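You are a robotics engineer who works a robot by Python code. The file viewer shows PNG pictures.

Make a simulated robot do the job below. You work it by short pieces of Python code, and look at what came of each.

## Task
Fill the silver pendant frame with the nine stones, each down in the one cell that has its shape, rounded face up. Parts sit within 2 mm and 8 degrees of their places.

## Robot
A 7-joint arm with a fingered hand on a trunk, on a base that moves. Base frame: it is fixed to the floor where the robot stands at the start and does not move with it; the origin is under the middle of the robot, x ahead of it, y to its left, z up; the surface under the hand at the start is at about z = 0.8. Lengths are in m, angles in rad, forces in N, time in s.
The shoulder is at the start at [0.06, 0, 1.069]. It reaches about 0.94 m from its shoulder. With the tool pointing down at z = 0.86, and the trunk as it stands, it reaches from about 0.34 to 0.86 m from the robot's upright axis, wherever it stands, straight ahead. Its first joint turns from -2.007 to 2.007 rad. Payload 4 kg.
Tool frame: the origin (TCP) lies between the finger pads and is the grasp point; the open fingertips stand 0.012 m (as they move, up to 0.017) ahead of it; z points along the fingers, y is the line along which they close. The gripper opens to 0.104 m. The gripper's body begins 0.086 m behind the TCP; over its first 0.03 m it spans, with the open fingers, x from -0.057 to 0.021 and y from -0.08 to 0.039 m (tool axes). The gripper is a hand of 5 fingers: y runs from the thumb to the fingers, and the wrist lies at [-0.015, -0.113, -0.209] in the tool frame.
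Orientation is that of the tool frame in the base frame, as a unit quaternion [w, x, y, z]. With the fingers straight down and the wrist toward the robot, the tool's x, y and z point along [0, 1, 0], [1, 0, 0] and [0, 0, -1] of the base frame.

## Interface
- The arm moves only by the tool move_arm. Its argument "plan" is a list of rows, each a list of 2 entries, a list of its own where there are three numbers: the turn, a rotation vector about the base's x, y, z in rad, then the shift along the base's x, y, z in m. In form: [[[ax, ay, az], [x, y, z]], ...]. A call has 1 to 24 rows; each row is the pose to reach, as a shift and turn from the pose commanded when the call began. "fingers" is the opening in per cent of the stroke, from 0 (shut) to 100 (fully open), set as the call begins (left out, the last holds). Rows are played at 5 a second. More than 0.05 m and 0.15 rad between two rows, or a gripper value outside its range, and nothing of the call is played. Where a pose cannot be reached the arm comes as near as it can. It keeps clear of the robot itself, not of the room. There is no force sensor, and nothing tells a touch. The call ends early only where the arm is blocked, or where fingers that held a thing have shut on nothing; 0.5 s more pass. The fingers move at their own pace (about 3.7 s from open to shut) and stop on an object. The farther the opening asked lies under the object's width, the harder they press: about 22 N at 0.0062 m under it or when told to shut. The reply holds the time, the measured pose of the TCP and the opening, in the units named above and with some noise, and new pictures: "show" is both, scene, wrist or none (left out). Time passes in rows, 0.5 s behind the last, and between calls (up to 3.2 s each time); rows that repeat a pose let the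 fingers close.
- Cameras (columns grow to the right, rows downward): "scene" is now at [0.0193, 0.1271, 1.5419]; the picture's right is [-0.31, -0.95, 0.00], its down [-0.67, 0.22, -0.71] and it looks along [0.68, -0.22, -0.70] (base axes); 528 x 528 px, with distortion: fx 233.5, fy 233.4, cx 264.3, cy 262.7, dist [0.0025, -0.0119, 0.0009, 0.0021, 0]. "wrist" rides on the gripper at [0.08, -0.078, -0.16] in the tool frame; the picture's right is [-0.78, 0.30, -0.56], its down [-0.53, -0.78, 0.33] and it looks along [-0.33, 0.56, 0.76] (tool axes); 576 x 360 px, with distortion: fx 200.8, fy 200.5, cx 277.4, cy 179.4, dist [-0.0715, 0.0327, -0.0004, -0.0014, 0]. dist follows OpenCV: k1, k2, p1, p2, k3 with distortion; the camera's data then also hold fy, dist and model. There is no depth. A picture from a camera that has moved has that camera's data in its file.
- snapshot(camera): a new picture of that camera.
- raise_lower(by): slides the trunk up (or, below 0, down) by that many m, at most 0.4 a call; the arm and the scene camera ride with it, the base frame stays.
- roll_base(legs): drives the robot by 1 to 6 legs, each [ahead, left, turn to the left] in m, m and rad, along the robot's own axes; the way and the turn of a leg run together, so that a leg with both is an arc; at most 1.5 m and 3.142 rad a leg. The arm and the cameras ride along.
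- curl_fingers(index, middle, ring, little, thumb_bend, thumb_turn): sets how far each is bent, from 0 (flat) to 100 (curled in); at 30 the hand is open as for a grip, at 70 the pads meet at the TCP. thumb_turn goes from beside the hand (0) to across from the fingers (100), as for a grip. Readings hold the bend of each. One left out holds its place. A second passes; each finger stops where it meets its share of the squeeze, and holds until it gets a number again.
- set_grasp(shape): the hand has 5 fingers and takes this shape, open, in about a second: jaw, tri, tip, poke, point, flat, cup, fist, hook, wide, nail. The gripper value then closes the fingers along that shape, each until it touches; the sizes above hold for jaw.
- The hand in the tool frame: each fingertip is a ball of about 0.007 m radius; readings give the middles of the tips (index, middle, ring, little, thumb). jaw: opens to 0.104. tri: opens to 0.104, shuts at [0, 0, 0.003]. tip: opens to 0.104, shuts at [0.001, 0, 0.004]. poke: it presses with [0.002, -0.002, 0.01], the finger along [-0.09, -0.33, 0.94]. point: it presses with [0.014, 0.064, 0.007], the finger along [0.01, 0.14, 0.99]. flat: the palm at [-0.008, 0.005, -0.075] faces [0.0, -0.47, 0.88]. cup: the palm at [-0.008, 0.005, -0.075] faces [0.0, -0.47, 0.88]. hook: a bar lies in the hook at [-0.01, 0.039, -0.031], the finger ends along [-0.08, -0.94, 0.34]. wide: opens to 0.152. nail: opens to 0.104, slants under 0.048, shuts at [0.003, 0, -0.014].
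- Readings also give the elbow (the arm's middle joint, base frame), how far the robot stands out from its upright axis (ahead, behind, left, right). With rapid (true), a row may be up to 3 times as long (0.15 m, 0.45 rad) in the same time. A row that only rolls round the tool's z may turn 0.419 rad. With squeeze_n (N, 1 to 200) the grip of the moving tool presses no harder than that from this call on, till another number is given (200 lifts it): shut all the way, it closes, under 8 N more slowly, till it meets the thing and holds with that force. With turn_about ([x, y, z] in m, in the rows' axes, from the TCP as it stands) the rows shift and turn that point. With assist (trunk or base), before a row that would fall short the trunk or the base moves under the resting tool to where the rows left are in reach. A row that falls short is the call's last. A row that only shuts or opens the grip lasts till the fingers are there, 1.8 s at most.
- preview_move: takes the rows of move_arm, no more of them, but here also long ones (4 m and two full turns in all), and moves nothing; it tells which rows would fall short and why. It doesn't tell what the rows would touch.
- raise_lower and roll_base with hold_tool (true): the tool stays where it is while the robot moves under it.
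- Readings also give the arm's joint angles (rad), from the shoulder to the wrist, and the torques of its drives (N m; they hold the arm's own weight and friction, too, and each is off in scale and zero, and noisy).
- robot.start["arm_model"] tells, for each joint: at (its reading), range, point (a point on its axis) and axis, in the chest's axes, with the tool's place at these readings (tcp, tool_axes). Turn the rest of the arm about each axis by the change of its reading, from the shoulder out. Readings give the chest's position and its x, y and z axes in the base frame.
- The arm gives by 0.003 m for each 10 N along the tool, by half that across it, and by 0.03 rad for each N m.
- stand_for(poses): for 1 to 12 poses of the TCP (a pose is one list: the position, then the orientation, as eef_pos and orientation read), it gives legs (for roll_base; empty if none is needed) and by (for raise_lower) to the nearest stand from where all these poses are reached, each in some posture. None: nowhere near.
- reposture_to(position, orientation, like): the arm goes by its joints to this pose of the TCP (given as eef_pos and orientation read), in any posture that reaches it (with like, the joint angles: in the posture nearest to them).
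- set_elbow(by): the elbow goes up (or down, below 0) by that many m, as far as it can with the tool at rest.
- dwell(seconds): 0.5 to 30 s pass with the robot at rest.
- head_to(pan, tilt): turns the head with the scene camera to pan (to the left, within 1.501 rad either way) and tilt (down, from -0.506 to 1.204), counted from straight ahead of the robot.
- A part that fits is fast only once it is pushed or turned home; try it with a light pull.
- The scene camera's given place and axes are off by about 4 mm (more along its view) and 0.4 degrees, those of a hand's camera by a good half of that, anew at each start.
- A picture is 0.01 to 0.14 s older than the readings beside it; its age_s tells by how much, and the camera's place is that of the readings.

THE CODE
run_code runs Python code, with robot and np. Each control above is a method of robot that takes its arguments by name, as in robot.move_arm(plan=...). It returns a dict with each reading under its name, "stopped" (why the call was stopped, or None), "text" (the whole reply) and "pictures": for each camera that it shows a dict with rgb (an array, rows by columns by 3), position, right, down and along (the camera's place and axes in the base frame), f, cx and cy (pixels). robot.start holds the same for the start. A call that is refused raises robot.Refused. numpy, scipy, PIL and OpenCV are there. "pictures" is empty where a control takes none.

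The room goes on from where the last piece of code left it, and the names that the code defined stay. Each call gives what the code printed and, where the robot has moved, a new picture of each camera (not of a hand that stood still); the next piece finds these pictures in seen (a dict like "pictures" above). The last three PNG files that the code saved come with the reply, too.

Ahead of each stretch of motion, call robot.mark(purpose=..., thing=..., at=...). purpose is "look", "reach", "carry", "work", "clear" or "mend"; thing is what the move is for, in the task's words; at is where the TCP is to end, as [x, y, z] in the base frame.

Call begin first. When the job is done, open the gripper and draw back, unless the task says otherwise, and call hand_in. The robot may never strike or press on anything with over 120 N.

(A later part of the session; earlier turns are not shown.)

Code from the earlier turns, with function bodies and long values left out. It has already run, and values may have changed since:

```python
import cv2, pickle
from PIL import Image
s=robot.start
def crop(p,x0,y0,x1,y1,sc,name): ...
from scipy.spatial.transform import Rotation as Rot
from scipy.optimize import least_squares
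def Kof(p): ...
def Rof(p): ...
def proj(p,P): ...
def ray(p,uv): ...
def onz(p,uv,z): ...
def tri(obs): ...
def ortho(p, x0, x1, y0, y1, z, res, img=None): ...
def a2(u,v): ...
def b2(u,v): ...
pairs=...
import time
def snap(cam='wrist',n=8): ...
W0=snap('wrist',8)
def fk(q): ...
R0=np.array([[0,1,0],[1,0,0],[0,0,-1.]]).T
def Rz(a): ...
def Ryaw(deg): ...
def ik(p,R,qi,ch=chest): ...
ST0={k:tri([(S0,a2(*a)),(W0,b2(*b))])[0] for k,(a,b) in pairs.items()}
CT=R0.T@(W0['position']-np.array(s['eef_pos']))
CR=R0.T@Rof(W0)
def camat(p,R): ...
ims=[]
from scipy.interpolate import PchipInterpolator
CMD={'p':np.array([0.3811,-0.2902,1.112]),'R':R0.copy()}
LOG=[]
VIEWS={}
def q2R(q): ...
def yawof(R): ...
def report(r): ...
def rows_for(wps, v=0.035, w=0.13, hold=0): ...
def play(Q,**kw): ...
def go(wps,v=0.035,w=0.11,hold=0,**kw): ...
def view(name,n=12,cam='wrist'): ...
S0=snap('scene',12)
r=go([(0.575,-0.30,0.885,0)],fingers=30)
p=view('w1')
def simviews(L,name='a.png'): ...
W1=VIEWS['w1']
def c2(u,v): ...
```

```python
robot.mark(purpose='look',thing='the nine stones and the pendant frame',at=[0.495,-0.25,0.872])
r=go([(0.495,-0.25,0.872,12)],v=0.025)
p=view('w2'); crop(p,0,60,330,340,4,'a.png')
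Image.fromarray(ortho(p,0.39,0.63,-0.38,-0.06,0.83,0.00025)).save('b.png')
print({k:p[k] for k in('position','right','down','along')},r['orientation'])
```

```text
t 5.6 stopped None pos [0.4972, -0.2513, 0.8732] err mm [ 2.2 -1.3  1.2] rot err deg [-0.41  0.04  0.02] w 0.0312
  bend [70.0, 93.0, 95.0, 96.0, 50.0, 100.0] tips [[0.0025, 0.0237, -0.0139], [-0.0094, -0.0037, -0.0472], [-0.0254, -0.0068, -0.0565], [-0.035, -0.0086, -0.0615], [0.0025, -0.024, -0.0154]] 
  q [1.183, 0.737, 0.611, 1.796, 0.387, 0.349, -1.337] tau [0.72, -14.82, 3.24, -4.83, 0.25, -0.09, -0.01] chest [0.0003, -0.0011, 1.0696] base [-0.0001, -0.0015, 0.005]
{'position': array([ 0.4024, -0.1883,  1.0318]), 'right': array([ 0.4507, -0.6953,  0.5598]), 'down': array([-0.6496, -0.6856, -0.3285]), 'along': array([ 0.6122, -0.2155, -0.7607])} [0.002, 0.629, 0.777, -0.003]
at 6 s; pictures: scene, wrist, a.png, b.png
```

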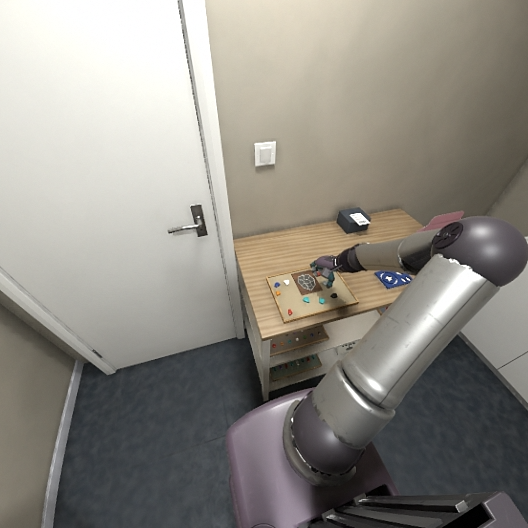

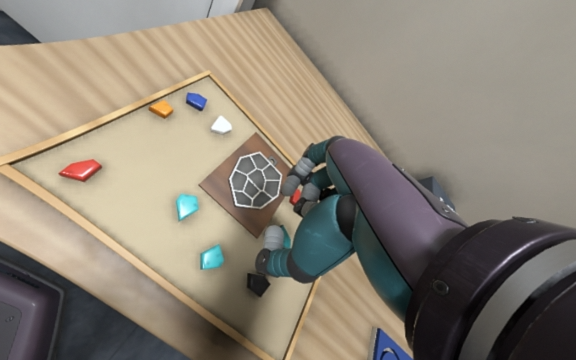

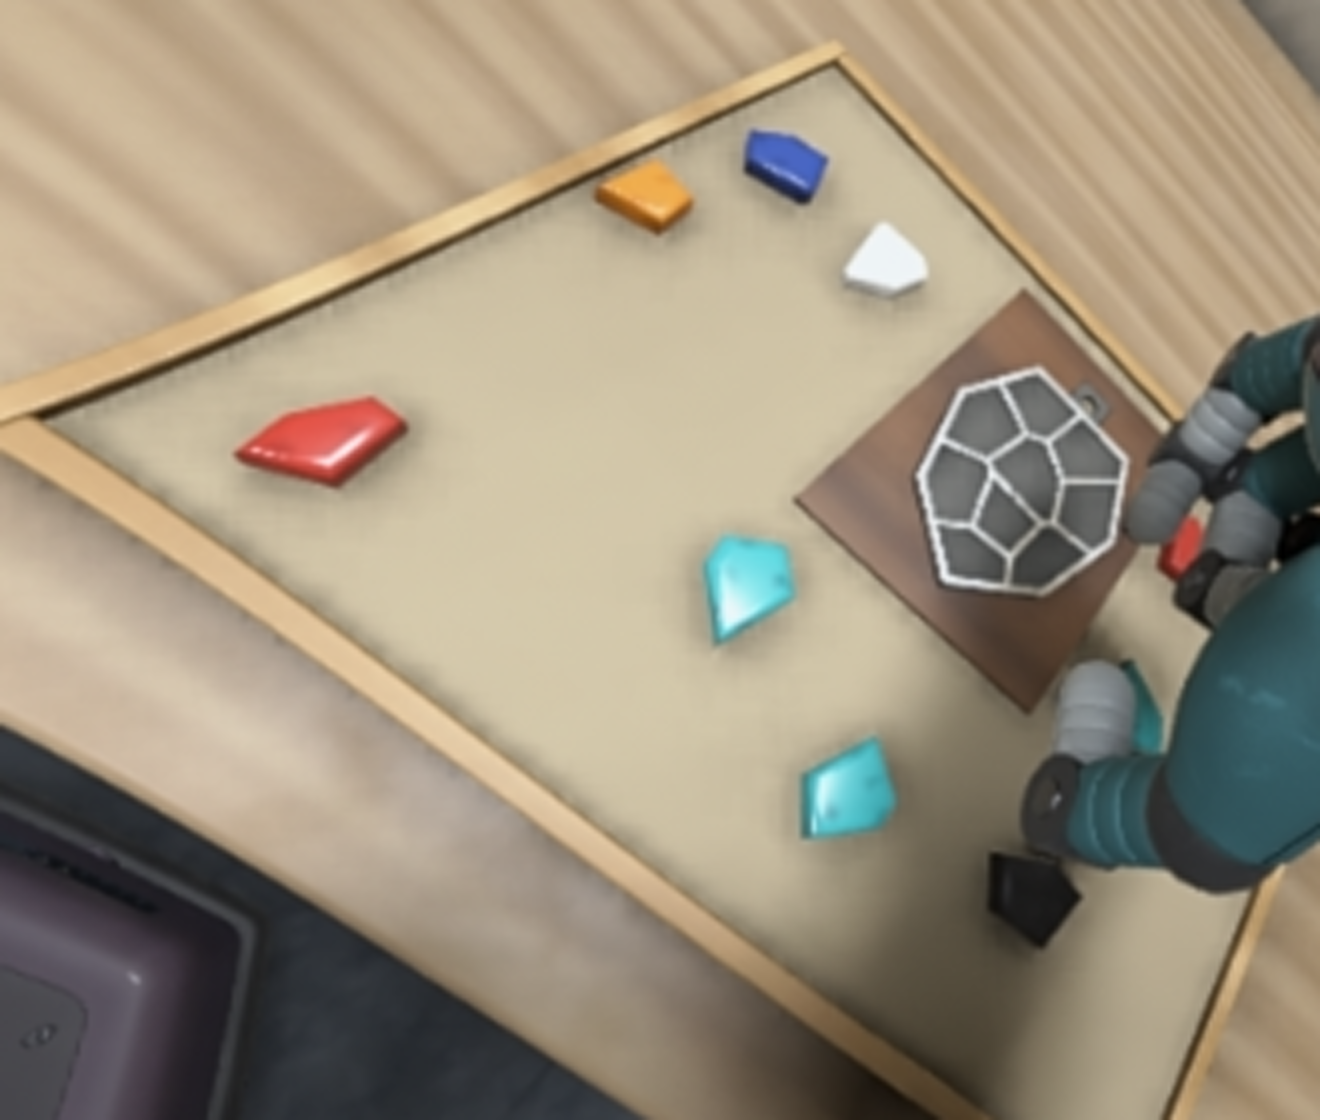

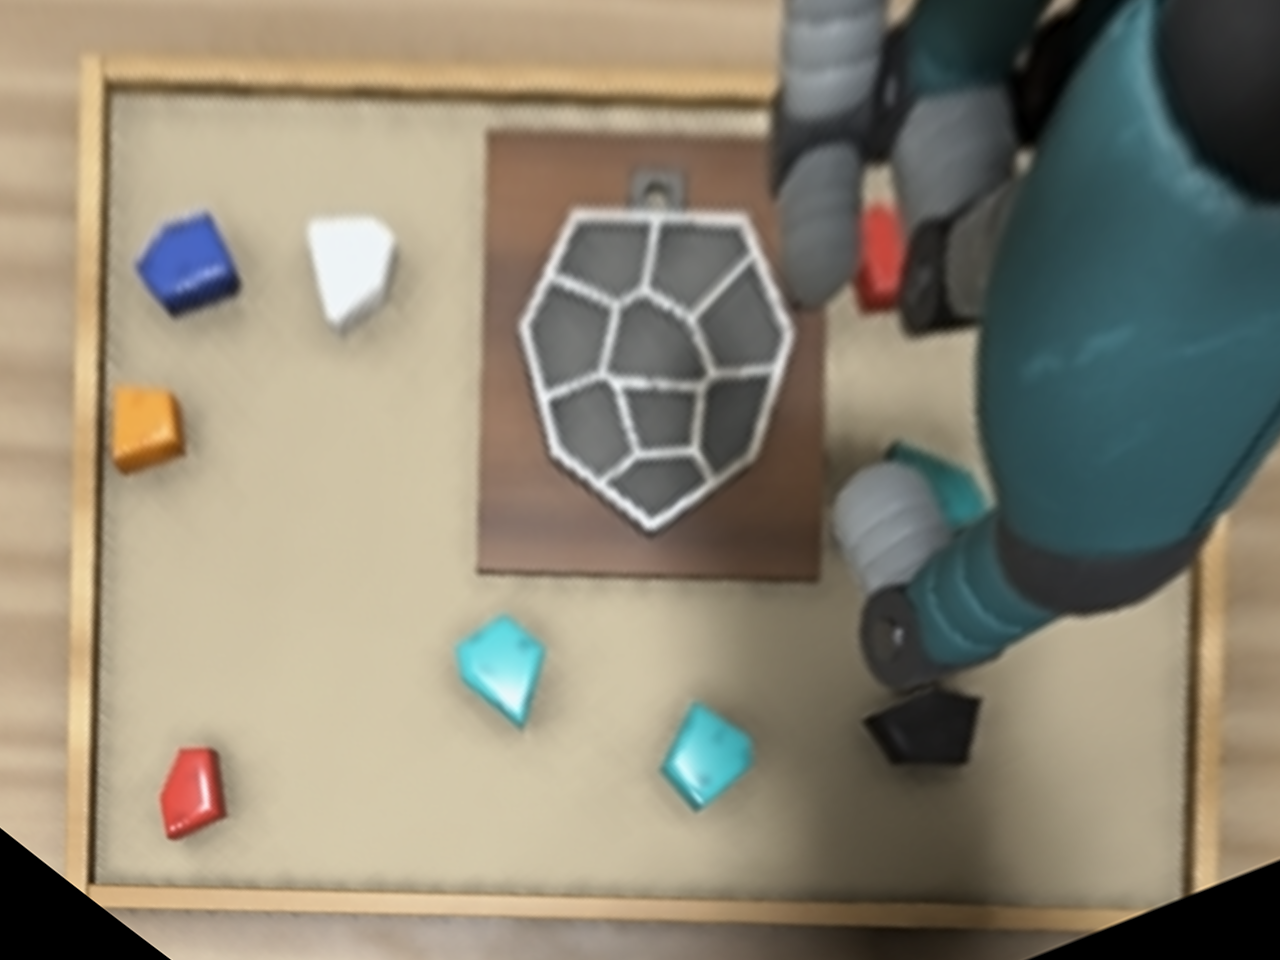

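```python
from scipy import ndimage as ndi
pp=snap('wrist',12); print({k:pp[k] for k in('position','right','down','along')}); print(np.abs(pp['f32']-VIEWS['w2']['f32']).mean())
print(cv2.phaseCorrelate(pp['f32'][100:300,30:260,1].astype(np.float64),VIEWS['w2']['f32'][100:300,30:260,1].astype(np.float64)))
VP=dict(a=(575,201),b=(655,201),c=(743,201),d=(758,240),e=(791,318),f=(780,354),g=(755,441),h=(713,467),i=(653,512),j=(601,471),k=(555,435),l=(543,382),m=(525,315),n=(549,261),
 o=(647,275),p=(618,291),q=(693,302),r=(712,357),s=(702,371),t=(618,367),u=(605,359),v=(639,439),w=(696,436))
VN=list(VP); VI={k:i for i,k in enumerate(VN)}
V0=np.array([[0.63-v*0.00025,-0.06-u*0.00025] for u,v in VP.values()])
CELLS=dict(A='abopn',B='bcdqo',C='npulm',D='poqrstu',E='defrq',F='lutvjk',G='tswv',H='rfghws',I='vwhij')
OUT=['ac','ce','eg','gi','ik','km','ma']; INN=['bo','op','pn','oq','qd','qr','rf','rs','st','tu','ul','up','tv','vj','vw','ws','wh']
def gray(p):
    if 'g' not in p: p['g']=ndi.spline_filter(p['f32'].min(2).astype(float),order=3)
    return p['g']
def samp(G,uv): return ndi.map_coordinates(G,[uv[...,1],uv[...,0]],order=3,prefilter=False,mode='nearest')
def ridges(p,cam,V,z,rng=2.0,mask=None,minc=25):
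    G=gray(p); out=[]
    for e in OUT+INN:
        A=np.r_[V[VI[e[0]]],z]; B=np.r_[V[VI[e[1]]],z]; L=np.linalg.norm(B-A)
        m=min(0.0022/L,0.45); ts=np.linspace(m,1-m,max(2,int(L*(1-2*m)/0.001)))
        P=A+ts[:,None]*(B-A)
        if e in OUT:
            keep=np.ones(len(P),bool)
            for j in 'bdfhjln': keep&=np.linalg.norm(P[:,:2]-V[VI[j]],axis=1)>0.0022
            P=P[keep]; ts=ts[keep]
        uv=proj(cam,P); d=proj(cam,P+(B-A)*1e-3)-uv; d/=np.linalg.norm(d,axis=1,keepdims=True); n=np.c_[-d[:,1],d[:,0]]
        o=np.arange(-rng-1.5,rng+1.51,0.1)
        pr=np.mean([samp(G,uv[:,None]+o[None,:,None]*n[:,None]+k*d[:,None]) for k in(-.6,0,.6)],0)
        ps=ndi.gaussian_filter1d(pr,3,axis=1)
        for i in range(len(P)):
            if not(3<uv[i,0]<572 and 3<uv[i,1]<356): continue
            if mask is not None and mask[int(round(uv[i,1])),int(round(uv[i,0]))]: continue
            j=15+np.argmax(ps[i,15:-15])
            if j<=15 or j>=len(o)-16: continue
            c=ps[i,j]-max(ps[i,j-15],ps[i,j+15])
            if c<minc: continue
            dj=0.5*(ps[i,j-1]-ps[i,j+1])/(ps[i,j-1]-2*ps[i,j]+ps[i,j+1])
            out.append((VI[e[0]],VI[e[1]],ts[i],*(uv[i]+n[i]*(o[j]+dj*.1)),*n[i]))
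    return np.array(out)
def ridge_res(cam,V,z,M):
    a=M[:,0].astype(int); b=M[:,1].astype(int); P=V[a]+M[:,2:3]*(V[b]-V[a])
    return ((proj(cam,np.c_[P,np.full(len(P),z)])-M[:,3:5])*M[:,5:7]).sum(1)
def shape_res(V):
    r=[]
    for j,e in zip('bdfhjln',OUT):
        d=V[VI[e[1]]]-V[VI[e[0]]]; d/=np.linalg.norm(d); w=V[VI[j]]-V[VI[e[0]]]; r.append((d[0]*w[1]-d[1]*w[0])/1e-5)
    return np.array(r)
def fit_single(p,z,Vi,it=3,rng=2.0):
    V=Vi.copy()
    for _ in range(it):
        M=ridges(p,p,V,z,rng)
        r=least_squares(lambda x:np.r_[ridge_res(p,x.reshape(-1,2),z,M)/0.1,shape_res(x.reshape(-1,2)),(x-Vi.ravel())/0.001],V.ravel(),loss='soft_l1',x_scale=1e-3); V=r.x.reshape(-1,2)
    print(len(M),np.std(ridge_res(p,V,z,M))); return V,M
W2=VIEWS['w2']
V1,M1=fit_single(W1,0.83,V0)
V2,M2=fit_single(W2,0.83,V1+[-0.0038,0.0002])
Vs,Ms=fit_single(W0,0.83,V1+[-0.000,0.000],rng=1.2)
print(np.round((V2-V1)*1e3,2).T); print(np.round((Vs-V1)*1e3,2).T)
for k in 'aceim':
    i=VI[k]; o=[(p,proj(p,np.r_[V[i],0.83])) for p,V in((W0,Vs),(W1,V1),(W2,V2))]
    print(k,tri(o[:2])[0].round(4),tri(o[1:])[0].round(4),tri(o[::2])[0].round(4))
```

```text
{'position': array([ 0.4024, -0.1883,  1.0318]), 'right': array([ 0.4507, -0.6953,  0.5598]), 'down': array([-0.6496, -0.6856, -0.3285]), 'along': array([ 0.6122, -0.2155, -0.7607])}
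1.5338643
((-0.0033449543863213194, 0.0024988472401474837), 0.9966497095425959)
336 0.07378795171134281
336 0.05094849793125198
338 0.08413751954590698
[[-3.8  -3.96 -4.12 -3.79 -3.91 -3.79 -3.6  -3.79 -3.74 -3.53 -3.6  -3.63
  -3.63 -3.84 -3.87 -3.49 -3.73 -3.83 -3.85 -3.89 -3.6  -3.91 -3.73]
 [-0.29 -0.29 -0.13  0.03  0.03  0.02  0.02  0.19 -0.06  0.05 -0.19 -0.28
  -0.39 -0.28 -0.23 -0.07 -0.17 -0.13  0.06 -0.22 -0.33 -0.01 -0.05]]
[[-0.03 -0.03 -0.02 -0.15 -0.39 -1.12  0.62 -0.65 -0.69 -0.7   0.08 -0.51
  -0.06 -0.2   0.08 -0.21 -0.7  -0.3  -0.5  -0.21 -0.08 -0.76 -0.39]
 [ 0.12 -0.06  0.84  0.59  0.01  0.3  -0.08  1.2   0.55  0.12  0.76  0.5
   0.45  0.37 -0.02  0.58  0.88  0.02  0.06  0.76 -0.07  0.6   0.22]]
a [ 0.5804 -0.2035  0.8297] [ 0.5826 -0.2037  0.8233] [ 0.5875 -0.204   0.8179]
c [ 0.579  -0.245   0.8307] [ 0.5819 -0.247   0.8225] [ 0.5814 -0.2461  0.8246]
e [ 0.5507 -0.2573  0.8288] [ 0.552  -0.2591  0.8225] [ 0.5515 -0.2583  0.825 ]
i [ 0.5025 -0.2227  0.8283] [ 0.5024 -0.2236  0.8227] [ 0.4996 -0.2226  0.8315]
m [ 0.5524 -0.1903  0.8293] [ 0.5535 -0.1904  0.8235] [ 0.5608 -0.1903  0.8137]
at 6 s; pictures: none, as the robot has not moved
```

```python
ZW=0.823
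VF=onz(W1,proj(W1,np.c_[V1,np.full(len(V1),0.83)]),ZW)[:,:2]
def area_c(P):
    x,y=P.T; x1,y1=np.roll(P,-1,0).T; c=x*y1-x1*y; A=c.sum()/2
    return A,np.array([((x+x1)*c).sum(),((y+y1)*c).sum()])/(6*A)
def cellpoly(k,V=None):
    V=VF if V is None else V
    P=V[[VI[c] for c in CELLS[k]]]
    return P if area_c(P)[0]>0 else P[::-1]
def halfplanes(P):
    d=np.roll(P,-1,0)-P; d/=np.linalg.norm(d,axis=1,keepdims=True); n=np.c_[d[:,1],-d[:,0]]; return n,(n*P).sum(1)
def R2(a): c,s_=np.cos(a),np.sin(a); return np.array([[c,-s_],[s_,c]])
def outline(p,c,z=0.824,res=0.0001,h=0.02):
    im=ortho(p,c[0]-h,c[0]+h,c[1]-h,c[1]+h,z,res,img=p['f32'])
    L=np.log(np.clip(im,0,255)+25)
    ang=np.radians(np.arange(0,360,4)); rr=np.arange(40,175)
    X=200-np.cos(ang)[:,None]*rr; Y=200-np.sin(ang)[:,None]*rr
    pr=np.stack([ndi.map_coordinates(im[...,k],[X,Y],order=1) for k in range(3)],-1)
    return im,ang,rr,pr
def feat(name,c):
    R,G,B=c[...,0],c[...,1],c[...,2]
    if name.startswith('red'): return R-1.08*G
    if name.startswith('t'): return G-0.93*R
    if name=='blue': return B-0.78*R
    if name=='orange': return 0.78*R-B
    if name=='white': return B
    if name=='black': return -R
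OL={}; tiles=[]
for name,p in dict(blue=W1,white=W1,orange=W2,red1=W2,t1=W1,t2=W2,black=W2,t3=W1,red2=W1).items():
    c=ST0[name][:2]+[-0.002,0]
    for it in range(2):
        im,ang,rr,pr=outline(p,c)
        f=feat(name,pr)
        if name not in('white','black'): f=f/(pr.sum(-1)+60)
        g=-ndi.gaussian_filter1d(f,3,axis=1,order=1); rad=rr[g.argmax(1)]*1e-4
        P=c+np.c_[np.cos(ang),np.sin(ang)]*rad[:,None]; c0=c; c=area_c(P)[1]
    OL[name]=P; t=np.clip(im,0,255).astype(np.uint8)[:400,:400].copy()
    for q in P: cv2.circle(t,(int(200-(q[1]-c0[1])*1e4),int(200-(q[0]-c0[0])*1e4)),1,(255,0,255),-1)
    tiles.append(t)
    res=[]
    for k in CELLS:
        C=cellpoly(k); C=C-area_c(C)[1]; n,o=halfplanes(C)
        for mir in(1,-1):
            Q=(P-c)*[1,mir]
            sc=[np.std((Q@R2(a).T@n.T-o).max(1)) for a in np.radians(np.arange(-180,180,3))]
            a=np.radians(-180+3*np.argmin(sc))
            r=least_squares(lambda x:(((Q@R2(x[0]).T+x[1:3]*1e-3)@n.T-o).max(1))*1e3+x[3],[a,0,0,1],loss='soft_l1',f_scale=0.3)
            res.append((round(float(np.mean(np.abs(r.fun))),2),k,mir,round(np.degrees(r.x[0])),round(r.x[3],2)))
    print(name,c.round(4),sorted(res)[:4])
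Image.fromarray(np.vstack([np.hstack(tiles[i:i+3]) for i in(0,3,6)])).save('a.png')
```

```text
blue [ 0.5699 -0.103 ] [(0.27, 'F', 1, 88, np.float64(0.89)), (0.53, 'C', 1, 54, np.float64(1.59)), (0.65, 'F', -1, -43, np.float64(0.85)), (0.66, 'C', -1, -86, np.float64(1.62))]
white [ 0.5698 -0.1445] [(0.08, 'D', 1, 74, np.float64(0.97)), (0.5, 'E', 1, -174, np.float64(1.01)), (0.54, 'G', 1, -106, np.float64(-1.24)), (0.63, 'A', -1, -99, np.float64(0.86))]
orange [ 0.5265 -0.0922] [(0.73, 'C', 1, 56, np.float64(1.55)), (0.74, 'G', -1, -180, np.float64(-0.62)), (0.75, 'E', -1, 109, np.float64(1.4)), (0.86, 'G', 1, -82, np.float64(-0.68))]
red1 [ 0.4327 -0.1056] [(0.16, 'I', 1, -63, np.float64(0.81)), (0.52, 'C', -1, 170, np.float64(3.23)), (0.54, 'B', -1, -75, np.float64(3.09)), (0.6, 'F', -1, -155, np.float64(2.42))]
t1 [ 0.4662 -0.1845] [(0.1, 'E', 1, 152, np.float64(1.16)), (0.4, 'G', 1, -143, np.float64(-1.02)), (0.51, 'D', 1, 40, np.float64(1.12)), (0.53, 'E', -1, -174, np.float64(1.1))]
t2 [ 0.4421 -0.238 ] [(0.29, 'A', 1, -64, np.float64(1.04)), (0.54, 'C', -1, -39, np.float64(1.32)), (0.56, 'F', -1, -5, np.float64(0.76)), (0.6, 'D', -1, 37, np.float64(1.11))]
black [ 0.4496 -0.2948] [(0.66, 'C', 1, 75, np.float64(0.68)), (0.72, 'F', 1, 110, np.float64(0.11)), (0.75, 'I', -1, 32, np.float64(-1.44)), (0.87, 'B', -1, 40, np.float64(0.89))]
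t3 [ 0.5126 -0.2956] [(0.2, 'H', 1, -84, np.float64(0.74)), (0.71, 'H', -1, 55, np.float64(0.74)), (0.75, 'I', 1, 43, np.float64(-0.12)), (0.97, 'I', -1, -16, np.float64(-0.4))]
red2 [ 0.5716 -0.2856] [(0.28, 'B', 1, -106, np.float64(0.88)), (0.7, 'B', -1, -167, np.float64(0.86)), (0.74, 'F', 1, -44, np.float64(-0.06)), (0.75, 'I', -1, -30, np.float64(-1.28))]
at 6 s; pictures: a.png
```

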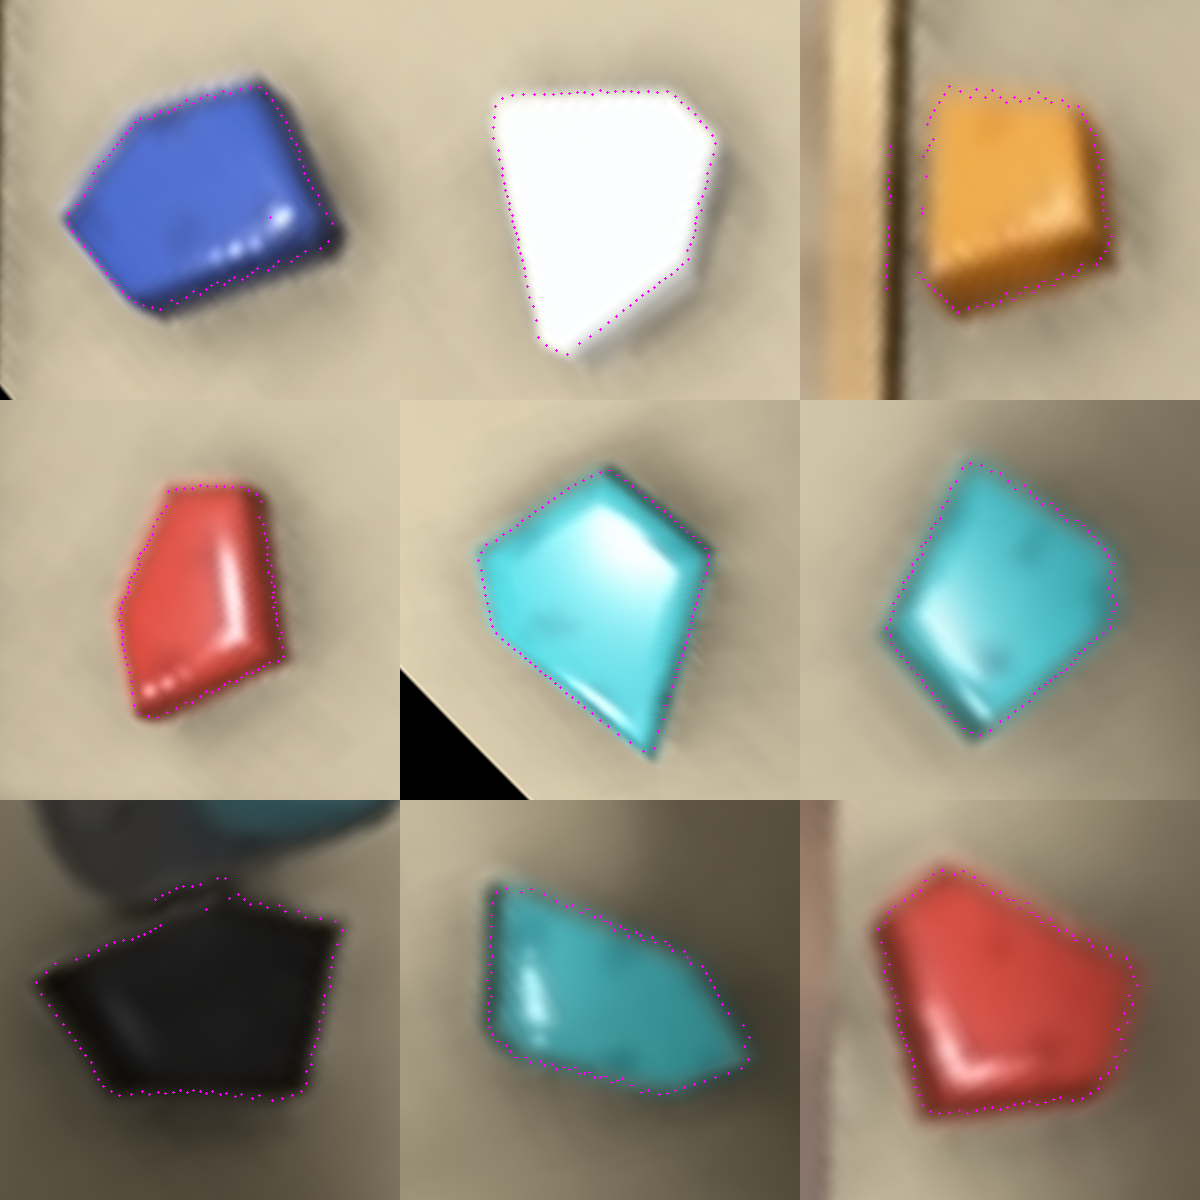

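```python
def cr(p,x0,y0,x1,y1,sc,gain=1.0):
    return np.clip(cv2.resize(p['f32'][y0:y1,x0:x1],None,fx=sc,fy=sc,interpolation=cv2.INTER_CUBIC)*gain,0,255).astype(np.uint8)
def circ(im,p,X,rad,x0,y0,sc,col=(255,0,255)):
    d=X-p['position']; D=np.linalg.norm(d); d/=D; a=np.cross(d,[0.3,0.2,1]); a/=np.linalg.norm(a); b=np.cross(d,a)
    for t in np.linspace(0,2*np.pi,40):
        uv=(proj(p,X+rad*(np.cos(t)*a+np.sin(t)*b))-[x0,y0]+.5)*sc-.5; cv2.circle(im,tuple(np.round(uv).astype(int).tolist()),1,col,-1)
def tipsW(p):
    r=p['read']; return np.array(r['eef_pos'])+np.array(r['fingertips'])@q2R(r['orientation']).T
a=cr(W0,230,245,290,305,10,1.3); circ(a,W0,tipsW(W0)[4],0.008,230,245,10)
b=cr(W0,270,135,330,195,10,1.3); circ(b,W0,tipsW(W0)[0],0.007,270,135,10)
Image.fromarray(np.hstack([a,b])).save('a.png')
a=cr(W1,240,140,340,290,8,1.5); circ(a,W1,tipsW(W1)[4],0.008,240,140,8); circ(a,W1,tipsW(W1)[0],0.007,240,140,8)
Image.fromarray(a).save('b.png')
S2=snap('scene',16)
Image.fromarray(np.hstack([cr(W2,195,145,295,245,8),cr(S2,300,248,350,298,16)])).save('c.png')
```

```text
at 6 s; pictures: a.png, b.png, c.png
```

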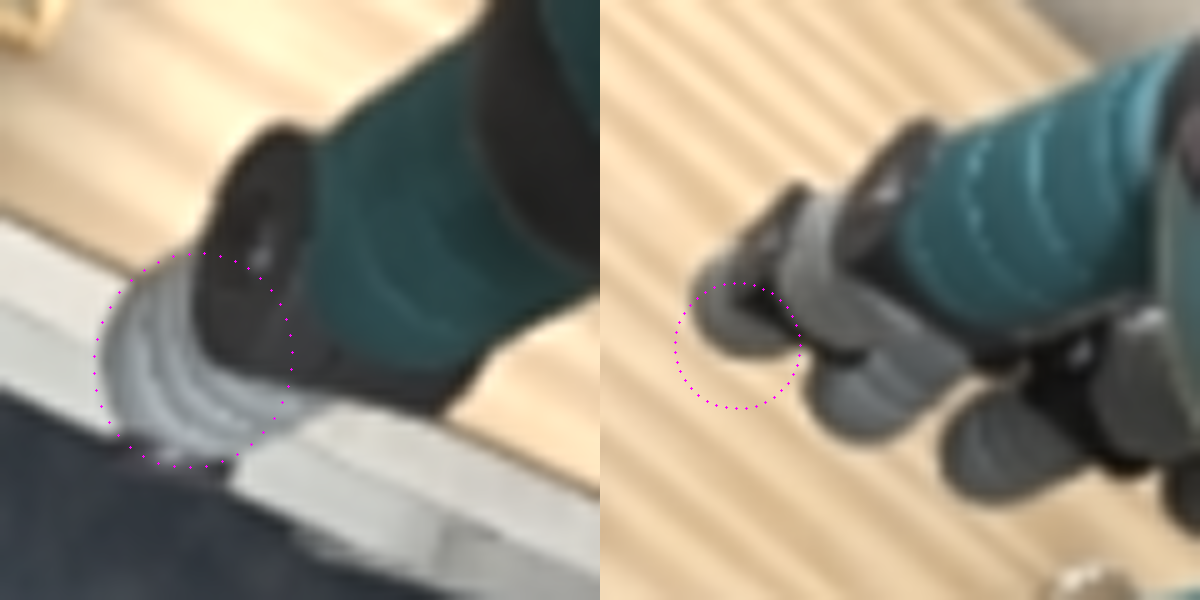

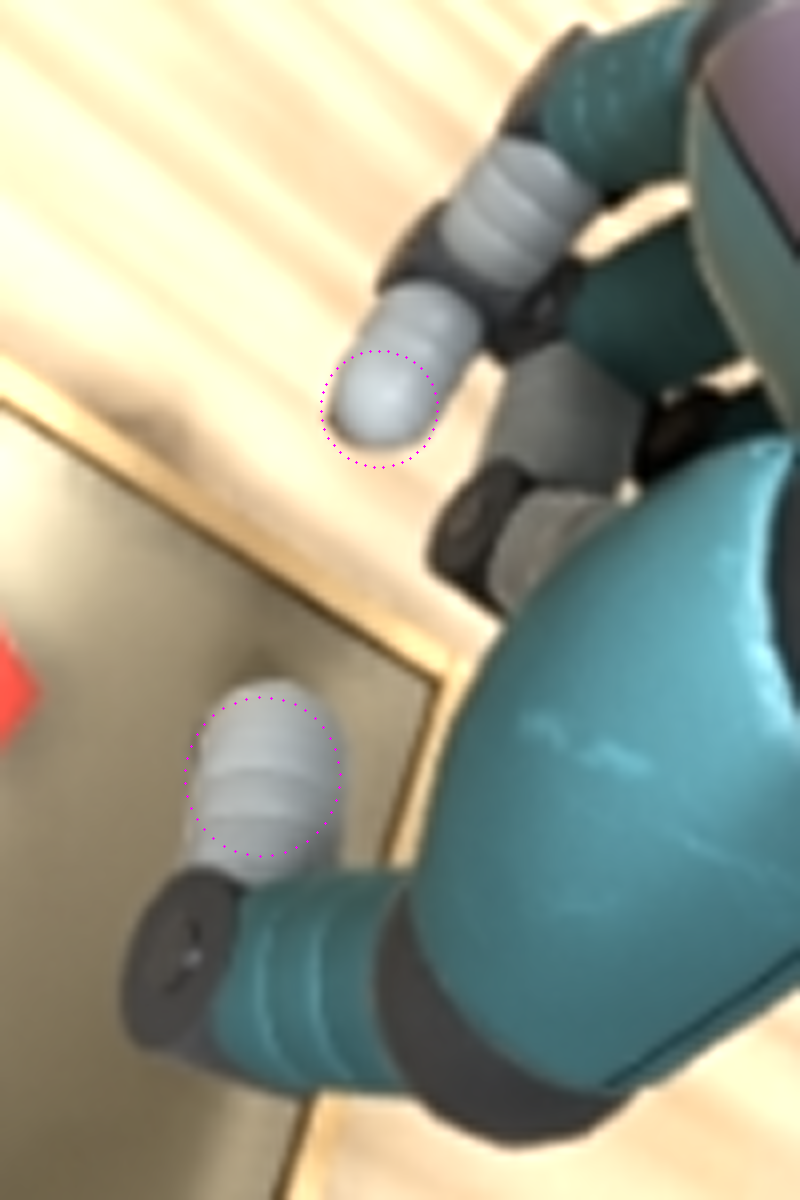

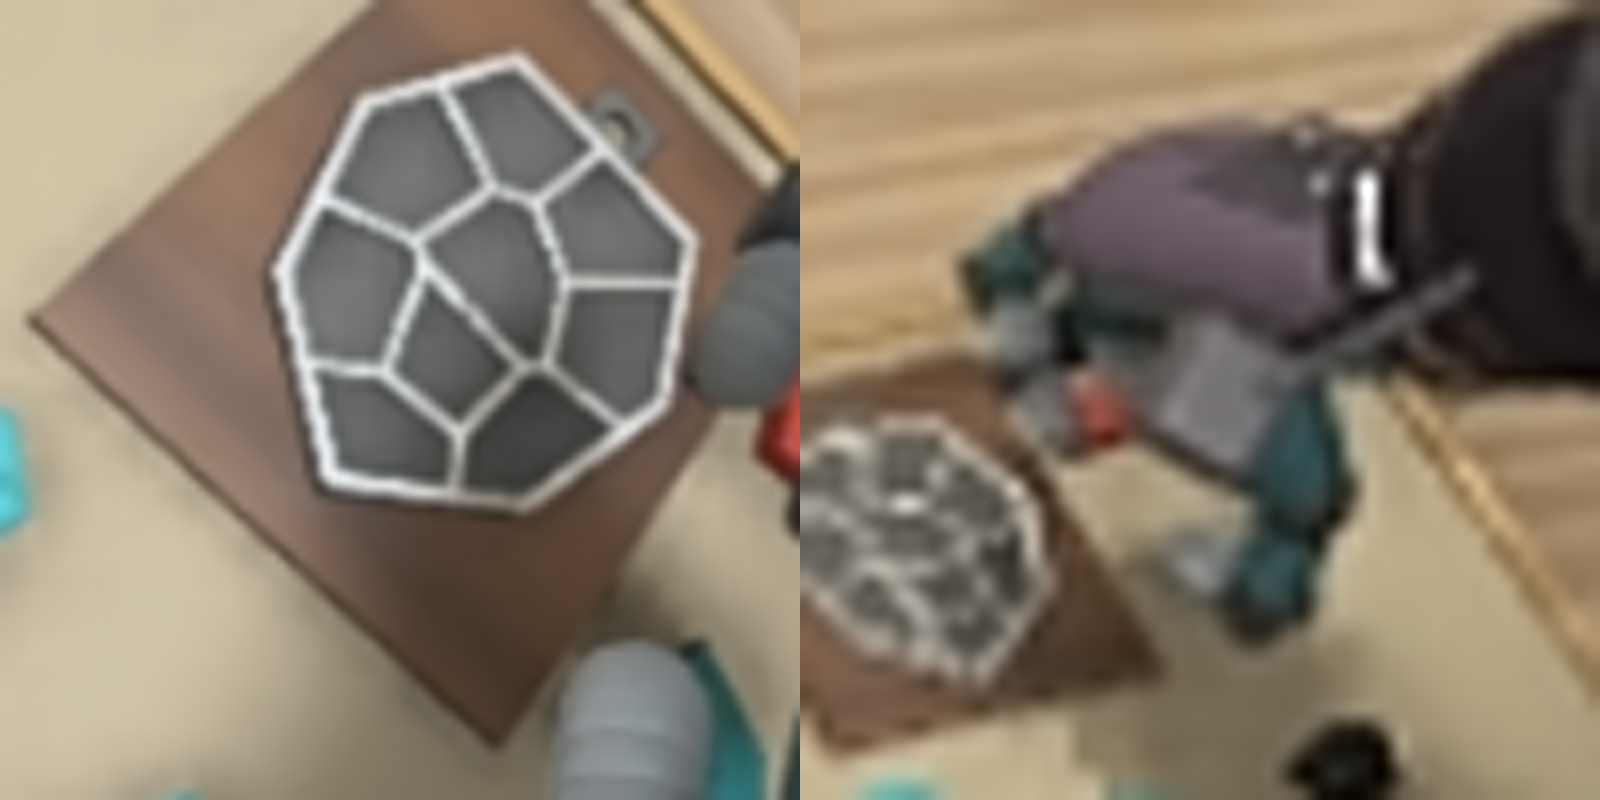

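```python
for k,p in VIEWS.items():
    Rt=Rof(p)@CR.T; pt=p['position']-Rt@CT
    print(k,np.round((pt-p['read']['eef_pos'])*1e3,2),np.round(np.degrees(Rot.from_matrix(Rt@q2R(p['read']['orientation']).T).as_rotvec()),3),p['age_s'])
# edge profiles
def prof(p,A,B,w=7):
    A=np.array(A,float);B=np.array(B,float); d=(B-A)/np.linalg.norm(B-A); n=np.array([-d[1],d[0]])
    U,V=np.meshgrid(np.arange(576),np.arange(360)); P=np.stack([U,V],-1)-A
    t=P@d; o=P@n; m=(t>0)&(t<np.linalg.norm(B-A))&(abs(o)<w)
    return o[m],p['f32'][m]
def plot(L,name):
    ims=[]
    for o,c in L:
        im=np.full((520,600,3),255,np.uint8)
        for x in range(-7,8): cv2.line(im,(300+x*40,0),(300+x*40,519),(220,220,220),1)
        for y in range(0,256,50): cv2.line(im,(0,515-2*y),(599,515-2*y),(220,220,220),1)
        for k,col in enumerate([(255,0,0),(0,160,0),(0,0,255)]):
            for a,b in zip(o,c[:,k]): cv2.circle(im,(int(300+a*40),int(515-2*b)),1,col,-1)
        ims.append(im)
    Image.fromarray(np.vstack([np.hstack(ims[:2]),np.hstack(ims[2:4])])).save(name)
def d2(u,v): return np.array([(u+.5)/4-.5,60+(v+.5)/4-.5])
def wl(p,V,e,z=0.83): 
    A=V[VI[e[0]]];B=V[VI[e[1]]]; return prof(p,proj(p,np.r_[A+.2*(B-A),z]),proj(p,np.r_[A+.8*(B-A),z]))
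plot([prof(W1,c2(170,940),c2(295,842)),wl(W1,V1,'st'),wl(W2,V2,'st'),wl(W2,V2,'ij')],'a.png')
```

```text
w0 [0. 0. 0.] [-0.081 -0.081 -0.081] 0.042
w1 [ 0.16  0.1  -0.52] [ 0.076 -0.078  0.038] 0.051
w2 [-2.11  0.33 -1.  ] [ 0.197 -0.082 -0.061] 0.047
at 6 s; pictures: a.png
```

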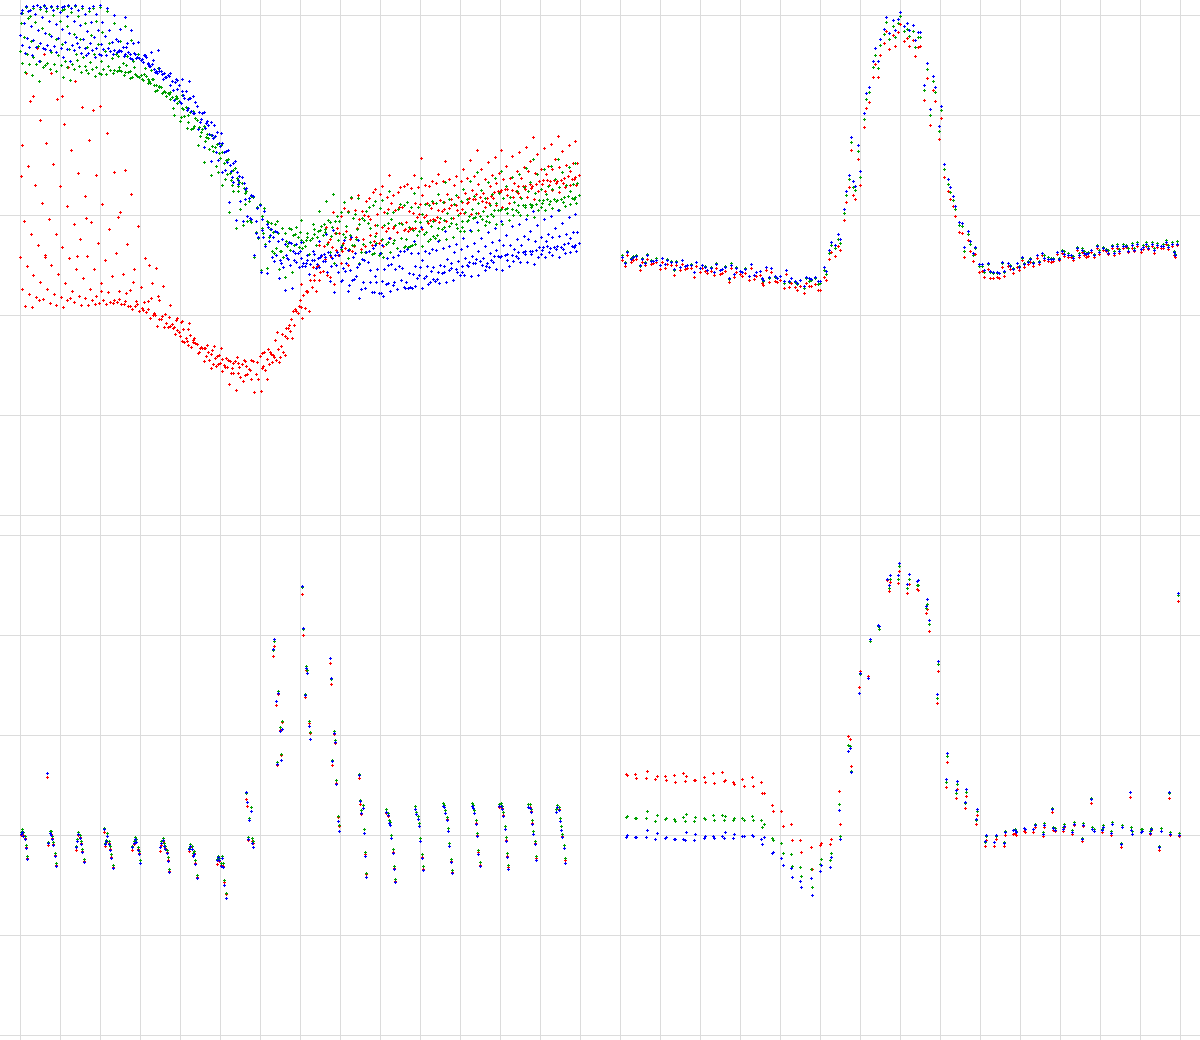

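```python
from scipy.spatial import ConvexHull
PAIR=dict(blue='F',white='D',orange='G',red1='I',t1='E',t2='A',black='C',t3='H',red2='B')
# stone pose: x,y of the cell centroid carried with the stone, th = turn from the seated state
SP={k:np.array(v) for k,v in dict(blue=(0.5699,-0.104,-88),white=(0.5698,-0.1455,-74),orange=(0.5265,-0.0935,82),red1=(0.4327,-0.1056,63),t1=(0.4662,-0.1845,-152),t2=(0.4421,-0.238,64),black=(0.4493,-0.2948,-75),t3=(0.5126,-0.2956,84),red2=(0.5716,-0.2856,106)).items()}
def inset(P,d):
    n,o=halfplanes(P); o=o-d; m=np.roll(n,1,0); om=np.roll(o,1)
    det=m[:,0]*n[:,1]-m[:,1]*n[:,0]
    return np.c_[(om*n[:,1]-o*m[:,1])/det,(m[:,0]*o-n[:,0]*om)/det]
def ccw(k):
    P=VF[[VI[c] for c in CELLS[k]]]; return CELLS[k] if area_c(P)[0]>0 else CELLS[k][::-1]
CELLS={k:ccw(k) for k in CELLS}
ISOUT={k:np.array([(c[i] in 'abcdefghijklmn') and (c[(i+1)%len(c)] in 'abcdefghijklmn') for i in range(len(c))]) for k,c in CELLS.items()}
G=dict(zw=0.823,zt=0.818,zp=0.820,h=0.006,din=0.0011,dout=0.0011,hd=0.0015,bias=0.,sd=0.8)
def stone_poly(name,V=None,g=None):
    g=G if g is None else g; k=PAIR[name]; C=cellpoly(k,V); c=area_c(C)[1]
    return inset(C-c,np.where(ISOUT[k],g['dout'],g['din']))
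def stone_local(name,V=None,g=None):
    g=G if g is None else g; P=stone_poly(name,V,g); n=len(P)
    return np.vstack([np.c_[P,np.zeros(n)],np.c_[P,np.full(n,g['h'])],np.c_[P*g['sd'],np.full(n,g['h']+g['hd'])]])
def stone_world(name,sp,z,V=None,g=None): return stone_local(name,V,g)@Rz(np.radians(sp[2])).T+[sp[0],sp[1],z]
def hull2(uv):
    return uv[cv2.convexHull((uv-uv.mean(0)).astype(np.float32),returnPoints=False,clockwise=False).ravel()]
def sil_res(cam,X,pts):
    H=hull2(proj(cam,X)); n,o=halfplanes(H); return (pts@n.T-o).max(1)
def chan(p,name):
    key='c_'+name
    if key not in p:
        c=p['f32'].astype(float); R,Gc,B=c[...,0],c[...,1],c[...,2]
        f={'red':Gc,'t':R,'blue':R,'orange':B,'black':R,'white':R-B,'pad':Gc,
           'xred':Gc-R,'xt':R-Gc,'xblue':R-B,'xorange':B-R,'xblack':R,'xwhite':-B}[name.rstrip('123')]
        p[key]=ndi.spline_filter(f,order=3)
    return p[key]
def sil_meas(p,cam,X,name,rng=1.5,mask=None,ming=8,step=1.0,corner=1.2):
    Gc=chan(p,name); H=hull2(proj(cam,X)); n,_=halfplanes(H); out=[]
    o=np.arange(-rng-1.2,rng+1.21,0.1)
    for i in range(len(H)):
        A=H[i];B=H[(i+1)%len(H)]; L=np.linalg.norm(B-A)
        if L<2*corner+0.5: continue
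        d=(B-A)/L; uv=A+np.linspace(corner,L-corner,max(1,int((L-2*corner)/step)+1))[:,None]*d
        pr=np.mean([samp(Gc,uv[:,None]+o[None,:,None]*n[i]+k*d) for k in(-.5,0,.5)],0)
        g=ndi.gaussian_filter1d(pr,4,axis=1,order=1)*10
        for a in range(len(uv)):
            if not(4<uv[a,0]<571 and 4<uv[a,1]<355): continue
            if mask is not None and mask[int(round(uv[a,1])),int(round(uv[a,0]))]: continue
            j=12+g[a,12:-12].argmax()
            if j<=12 or j>=len(o)-13 or g[a,j]<ming: continue
            dj=0.5*(g[a,j-1]-g[a,j+1])/(g[a,j-1]-2*g[a,j]+g[a,j+1])
            out.append(uv[a]+n[i]*(o[j]+.1*dj))
    return np.array(out).reshape(-1,2)
def polymask(*polys):
    m=np.zeros((360,576),np.uint8)
    for q in polys: cv2.fillPoly(m,[np.array(q,np.int32)],1)
    return m>0
HM30=polymask([(330,130),(300,145),(277,185),(279,199),(290,200),(290,222),(264,222),(258,245),(251,262),(257,278),(300,288),(350,262),(400,330),(410,360),(576,360),(576,210),(470,215),(400,150)])
W1['mask']=HM30; W2['mask']=HM30; W0['mask']=None
def overlay(p,cam,Xs,c,h=20,sc=10,pts=None,gain=1.0):
    x0=int(np.clip(c[0]-h,0,576-2*h)); y0=int(np.clip(c[1]-h,0,360-2*h)); im=cr(p,x0,y0,x0+2*h,y0+2*h,sc,gain)
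    T=lambda uv:np.round(((uv-[x0,y0]+.5)*sc-.5)*16).astype(np.int32)
    for X in Xs: cv2.polylines(im,[T(hull2(proj(cam,X)))],True,(255,0,255),1,cv2.LINE_AA,4)
    if pts is not None:
        for q in T(pts): cv2.circle(im,tuple(q.tolist()),24,(0,255,0),-1,cv2.LINE_AA,4)
    return im
def padX(pad,g):
    c=np.array([[1,1],[1,-1],[-1,-1],[-1,1]])*pad[3:5]/2@R2(np.radians(pad[2])).T+pad[:2]
    return np.vstack([np.c_[c,np.full(4,g['zp'])],np.c_[c,np.full(4,g['zt'])]])
PAD=np.array([0.5485,-0.2245,-1.2,0.115,0.089])
MOUNT=np.zeros(6)  # shift (mm) and turn (deg) of the camera in the tool frame
def toolpose(p):
    Rt=Rof(p)@CR.T; return p['position']-Rt@CT,Rt
def mkcam(p,mount=None,dv=None):
    mount=MOUNT if mount is None else mount; dv=p.get('dv',np.zeros(6)) if dv is None else dv
    if 'tp' not in p: p['tp']=toolpose(p)
    t,Rt=p['tp']; c={k:p[k] for k in('f','fy','cx','cy','dist')}
    Rt=Rot.from_rotvec(np.radians(dv[3:])).as_matrix()@Rt; t=t+dv[:3]*1e-3
    c['position']=t+Rt@(CT+mount[:3]*1e-3); M=Rt@Rot.from_rotvec(np.radians(mount[3:])).as_matrix()@CR
    c['right'],c['down'],c['along']=M.T; c['M']=M; c['t']=t; c['Rt']=Rt; return c
def Rof(p):
    if 'M' in p: return p['M']
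    R=np.array([p['right'],p['down'],p['along']]).T
    u,_,vt=np.linalg.svd(R); return u@vt
for k in VIEWS: VIEWS[k]['stones']=list(PAIR)
def measure(p,rng=1.5):
    cam=mkcam(p); m=p.get('mask')
    fm=m if p.get('fmask') is None else p['fmask']
    p['mr']=ridges(p,cam,VF,G['zw'],rng,fm).reshape(-1,7)
    p['mp']=sil_meas(p,cam,padX(PAD,G),'pad',rng,m,step=3,corner=3)
    p['ms']={k:sil_meas(p,cam,stone_world(k,SP[k],G['zt']),k,rng,m) for k in p['stones']}
GK=['zw','zt','zp','h','din','dout']
def bundle(keys,sv=(0.15,0.02),verbose=True):
    global VF,PAD,MOUNT
    names=list(PAIR)
    x0=np.r_[VF.ravel()*1e3,PAD*[1e3,1e3,1,1e3,1e3],MOUNT,[G[k]*1e3 for k in GK],G['bias'],np.ravel([SP[k]*[1e3,1e3,1] for k in names]),np.ravel([VIEWS[k].get('dv',np.zeros(6)) for k in keys])]
    def un(x):
        V=x[:46].reshape(-1,2)*1e-3; pad=x[46:51]*[1e-3,1e-3,1,1e-3,1e-3]; mo=x[51:57]; g=dict(G); g.update(zip(GK,x[57:63]*1e-3)); g['bias']=x[63]
        sp={k:x[64+3*i:67+3*i]*[1e-3,1e-3,1] for i,k in enumerate(names)}; dv=x[91:].reshape(-1,6); return V,pad,mo,g,sp,dv
    def f(x,rep=False):
        V,pad,mo,g,sp,dv=un(x); XS={k:stone_world(k,sp[k],g['zt'],V,g) for k in names}; XP=padX(pad,g); r=[]
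        for k,d in zip(keys,dv):
            p=VIEWS[k]; cam=mkcam(p,mo,d); w=p.get('w',1)
            a=ridge_res(cam,V,g['zw'],p['mr']); b=sil_res(cam,XP,p['mp'])-g['bias']; c={n:sil_res(cam,XS[n],m)-g['bias'] for n,m in p['ms'].items() if len(m)}
            r+=[w*a/0.15,w*b/0.3]+[w*v/(0.6 if n=='white' else 0.3) for n,v in c.items()]
            if rep: print(k,'dv',d.round(2),'ridge',len(a),np.sqrt(np.mean(a**2)).round(2) if len(a) else 0,'pad',len(b),b.std().round(2) if len(b) else 0,{n:(len(v),float(v.mean().round(2)),float(v.std().round(2))) for n,v in c.items()})
        r=np.concatenate(r); r=np.sign(r)*np.sqrt(2*(np.sqrt(1+r*r)-1))
        return np.r_[r,shape_res(V),mo[:3]/2.0,mo[3:]/0.25,(dv[:,:3]/sv[0]).ravel(),(dv[:,3:]/sv[1]).ravel(),g['bias']/0.2,(x-x0)*0.01]
    r=least_squares(f,x0,max_nfev=12,method='lm' if False else 'trf')
    VF,PAD,MOUNT,g,sp,dv=un(r.x); G.update(g); SP.update(sp)
    for k,d in zip(keys,dv): VIEWS[k]['dv']=d
    if verbose:
        f(r.x,True); sd=np.sqrt(np.diag(np.linalg.inv(r.jac.T@r.jac)))
        print('mount',MOUNT.round(2),sd[51:57].round(2)); print({k:round(float(v),5) for k,v in G.items()},sd[57:64].round(2)); print('pad',PAD.round(4)); print({k:v.round(4).tolist() for k,v in SP.items()})
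W0['w']=0.5
t0=time.time()
for rng in(2.5,1.5,1.2):
    for k in VIEWS: measure(VIEWS[k],rng if k!='w0' else min(rng,1.5))
    bundle(list(VIEWS),sv=(0.4,0.08),verbose=rng==1.2)
print(time.time()-t0)
def tiles(p,name):
    cam=mkcam(p); T=[overlay(p,cam,[stone_world(k,SP[k],G['zt'])],proj(cam,np.r_[SP[k][:2],G['zt']+.003]),28,7,p['ms'][k]) for k in p['stones']]
    while len(T)%3: T.append(T[0]*0)
    Image.fromarray(np.vstack([np.hstack(T[i:i+3]) for i in range(0,len(T),3)])).save(name)
tiles(W1,'a.png'); tiles(W2,'b.png')
```

```text
w0 dv [-0.08  0.    0.15 -0.    0.01  0.03] ridge 341 0.13 pad 47 0.1 {'blue': (20, -0.05, 0.07), 'white': (19, -0.09, 0.17), 'orange': (21, 0.09, 0.2), 'red1': (25, 0.03, 0.12), 't1': (25, 0.19, 0.3), 't2': (25, 0.25, 0.21), 'black': (23, -0.15, 0.1), 't3': (18, -0.01, 0.26), 'red2': (19, -0.07, 0.05)}
w1 dv [-0.46 -0.18 -0.52  0.06 -0.11 -0.01] ridge 344 0.09 pad 130 0.16 {'blue': (97, 0.03, 0.11), 'white': (63, -0.25, 0.22), 'orange': (12, 0.08, 0.15), 't1': (143, 0.03, 0.15), 't2': (75, -0.0, 0.1), 'black': (54, -0.29, 0.22), 't3': (47, 0.27, 0.31), 'red2': (55, -0.03, 0.1)}
w2 dv [ 0.53  0.18  0.37 -0.1   0.1   0.01] ridge 326 0.07 pad 73 0.09 {'blue': (47, -0.01, 0.14), 'white': (32, -0.12, 0.27), 'orange': (47, -0.11, 0.42), 'red1': (86, 0.01, 0.07), 't1': (69, -0.0, 0.18), 't2': (62, 0.13, 0.27), 'black': (44, -0.19, 0.31), 'red2': (1, -0.19, 0.0)}
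mount [-2.96  0.63 -0.08  0.2  -0.33 -0.23] [1.6  1.62 2.   0.08 0.09 0.17]
{'zw': 0.82639, 'zt': 0.82101, 'zp': 0.82227, 'h': 0.00578, 'din': 0.00118, 'dout': 0.00148, 'hd': 0.0015, 'bias': 0.13167, 'sd': 0.8} [2.11 2.11 2.13 0.14 0.04 0.05 0.04]
pad [ 0.5481 -0.2282 -0.9899  0.1148  0.0894]
{'blue': [0.5684, -0.1086, -87.7303], 'white': [0.5681, -0.1496, -73.5275], 'orange': [0.5269, -0.098, 91.8144], 'red1': [0.4333, -0.1101, 62.8633], 't1': [0.4658, -0.1893, -151.5186], 't2': [0.4433, -0.2415, 65.4953], 'black': [0.4514, -0.299, -78.194], 't3': [0.5131, -0.2995, 86.8733], 'red2': [0.5711, -0.2891, 106.1175]}
11.432627439498901
at 6 s; pictures: a.png, b.png
```

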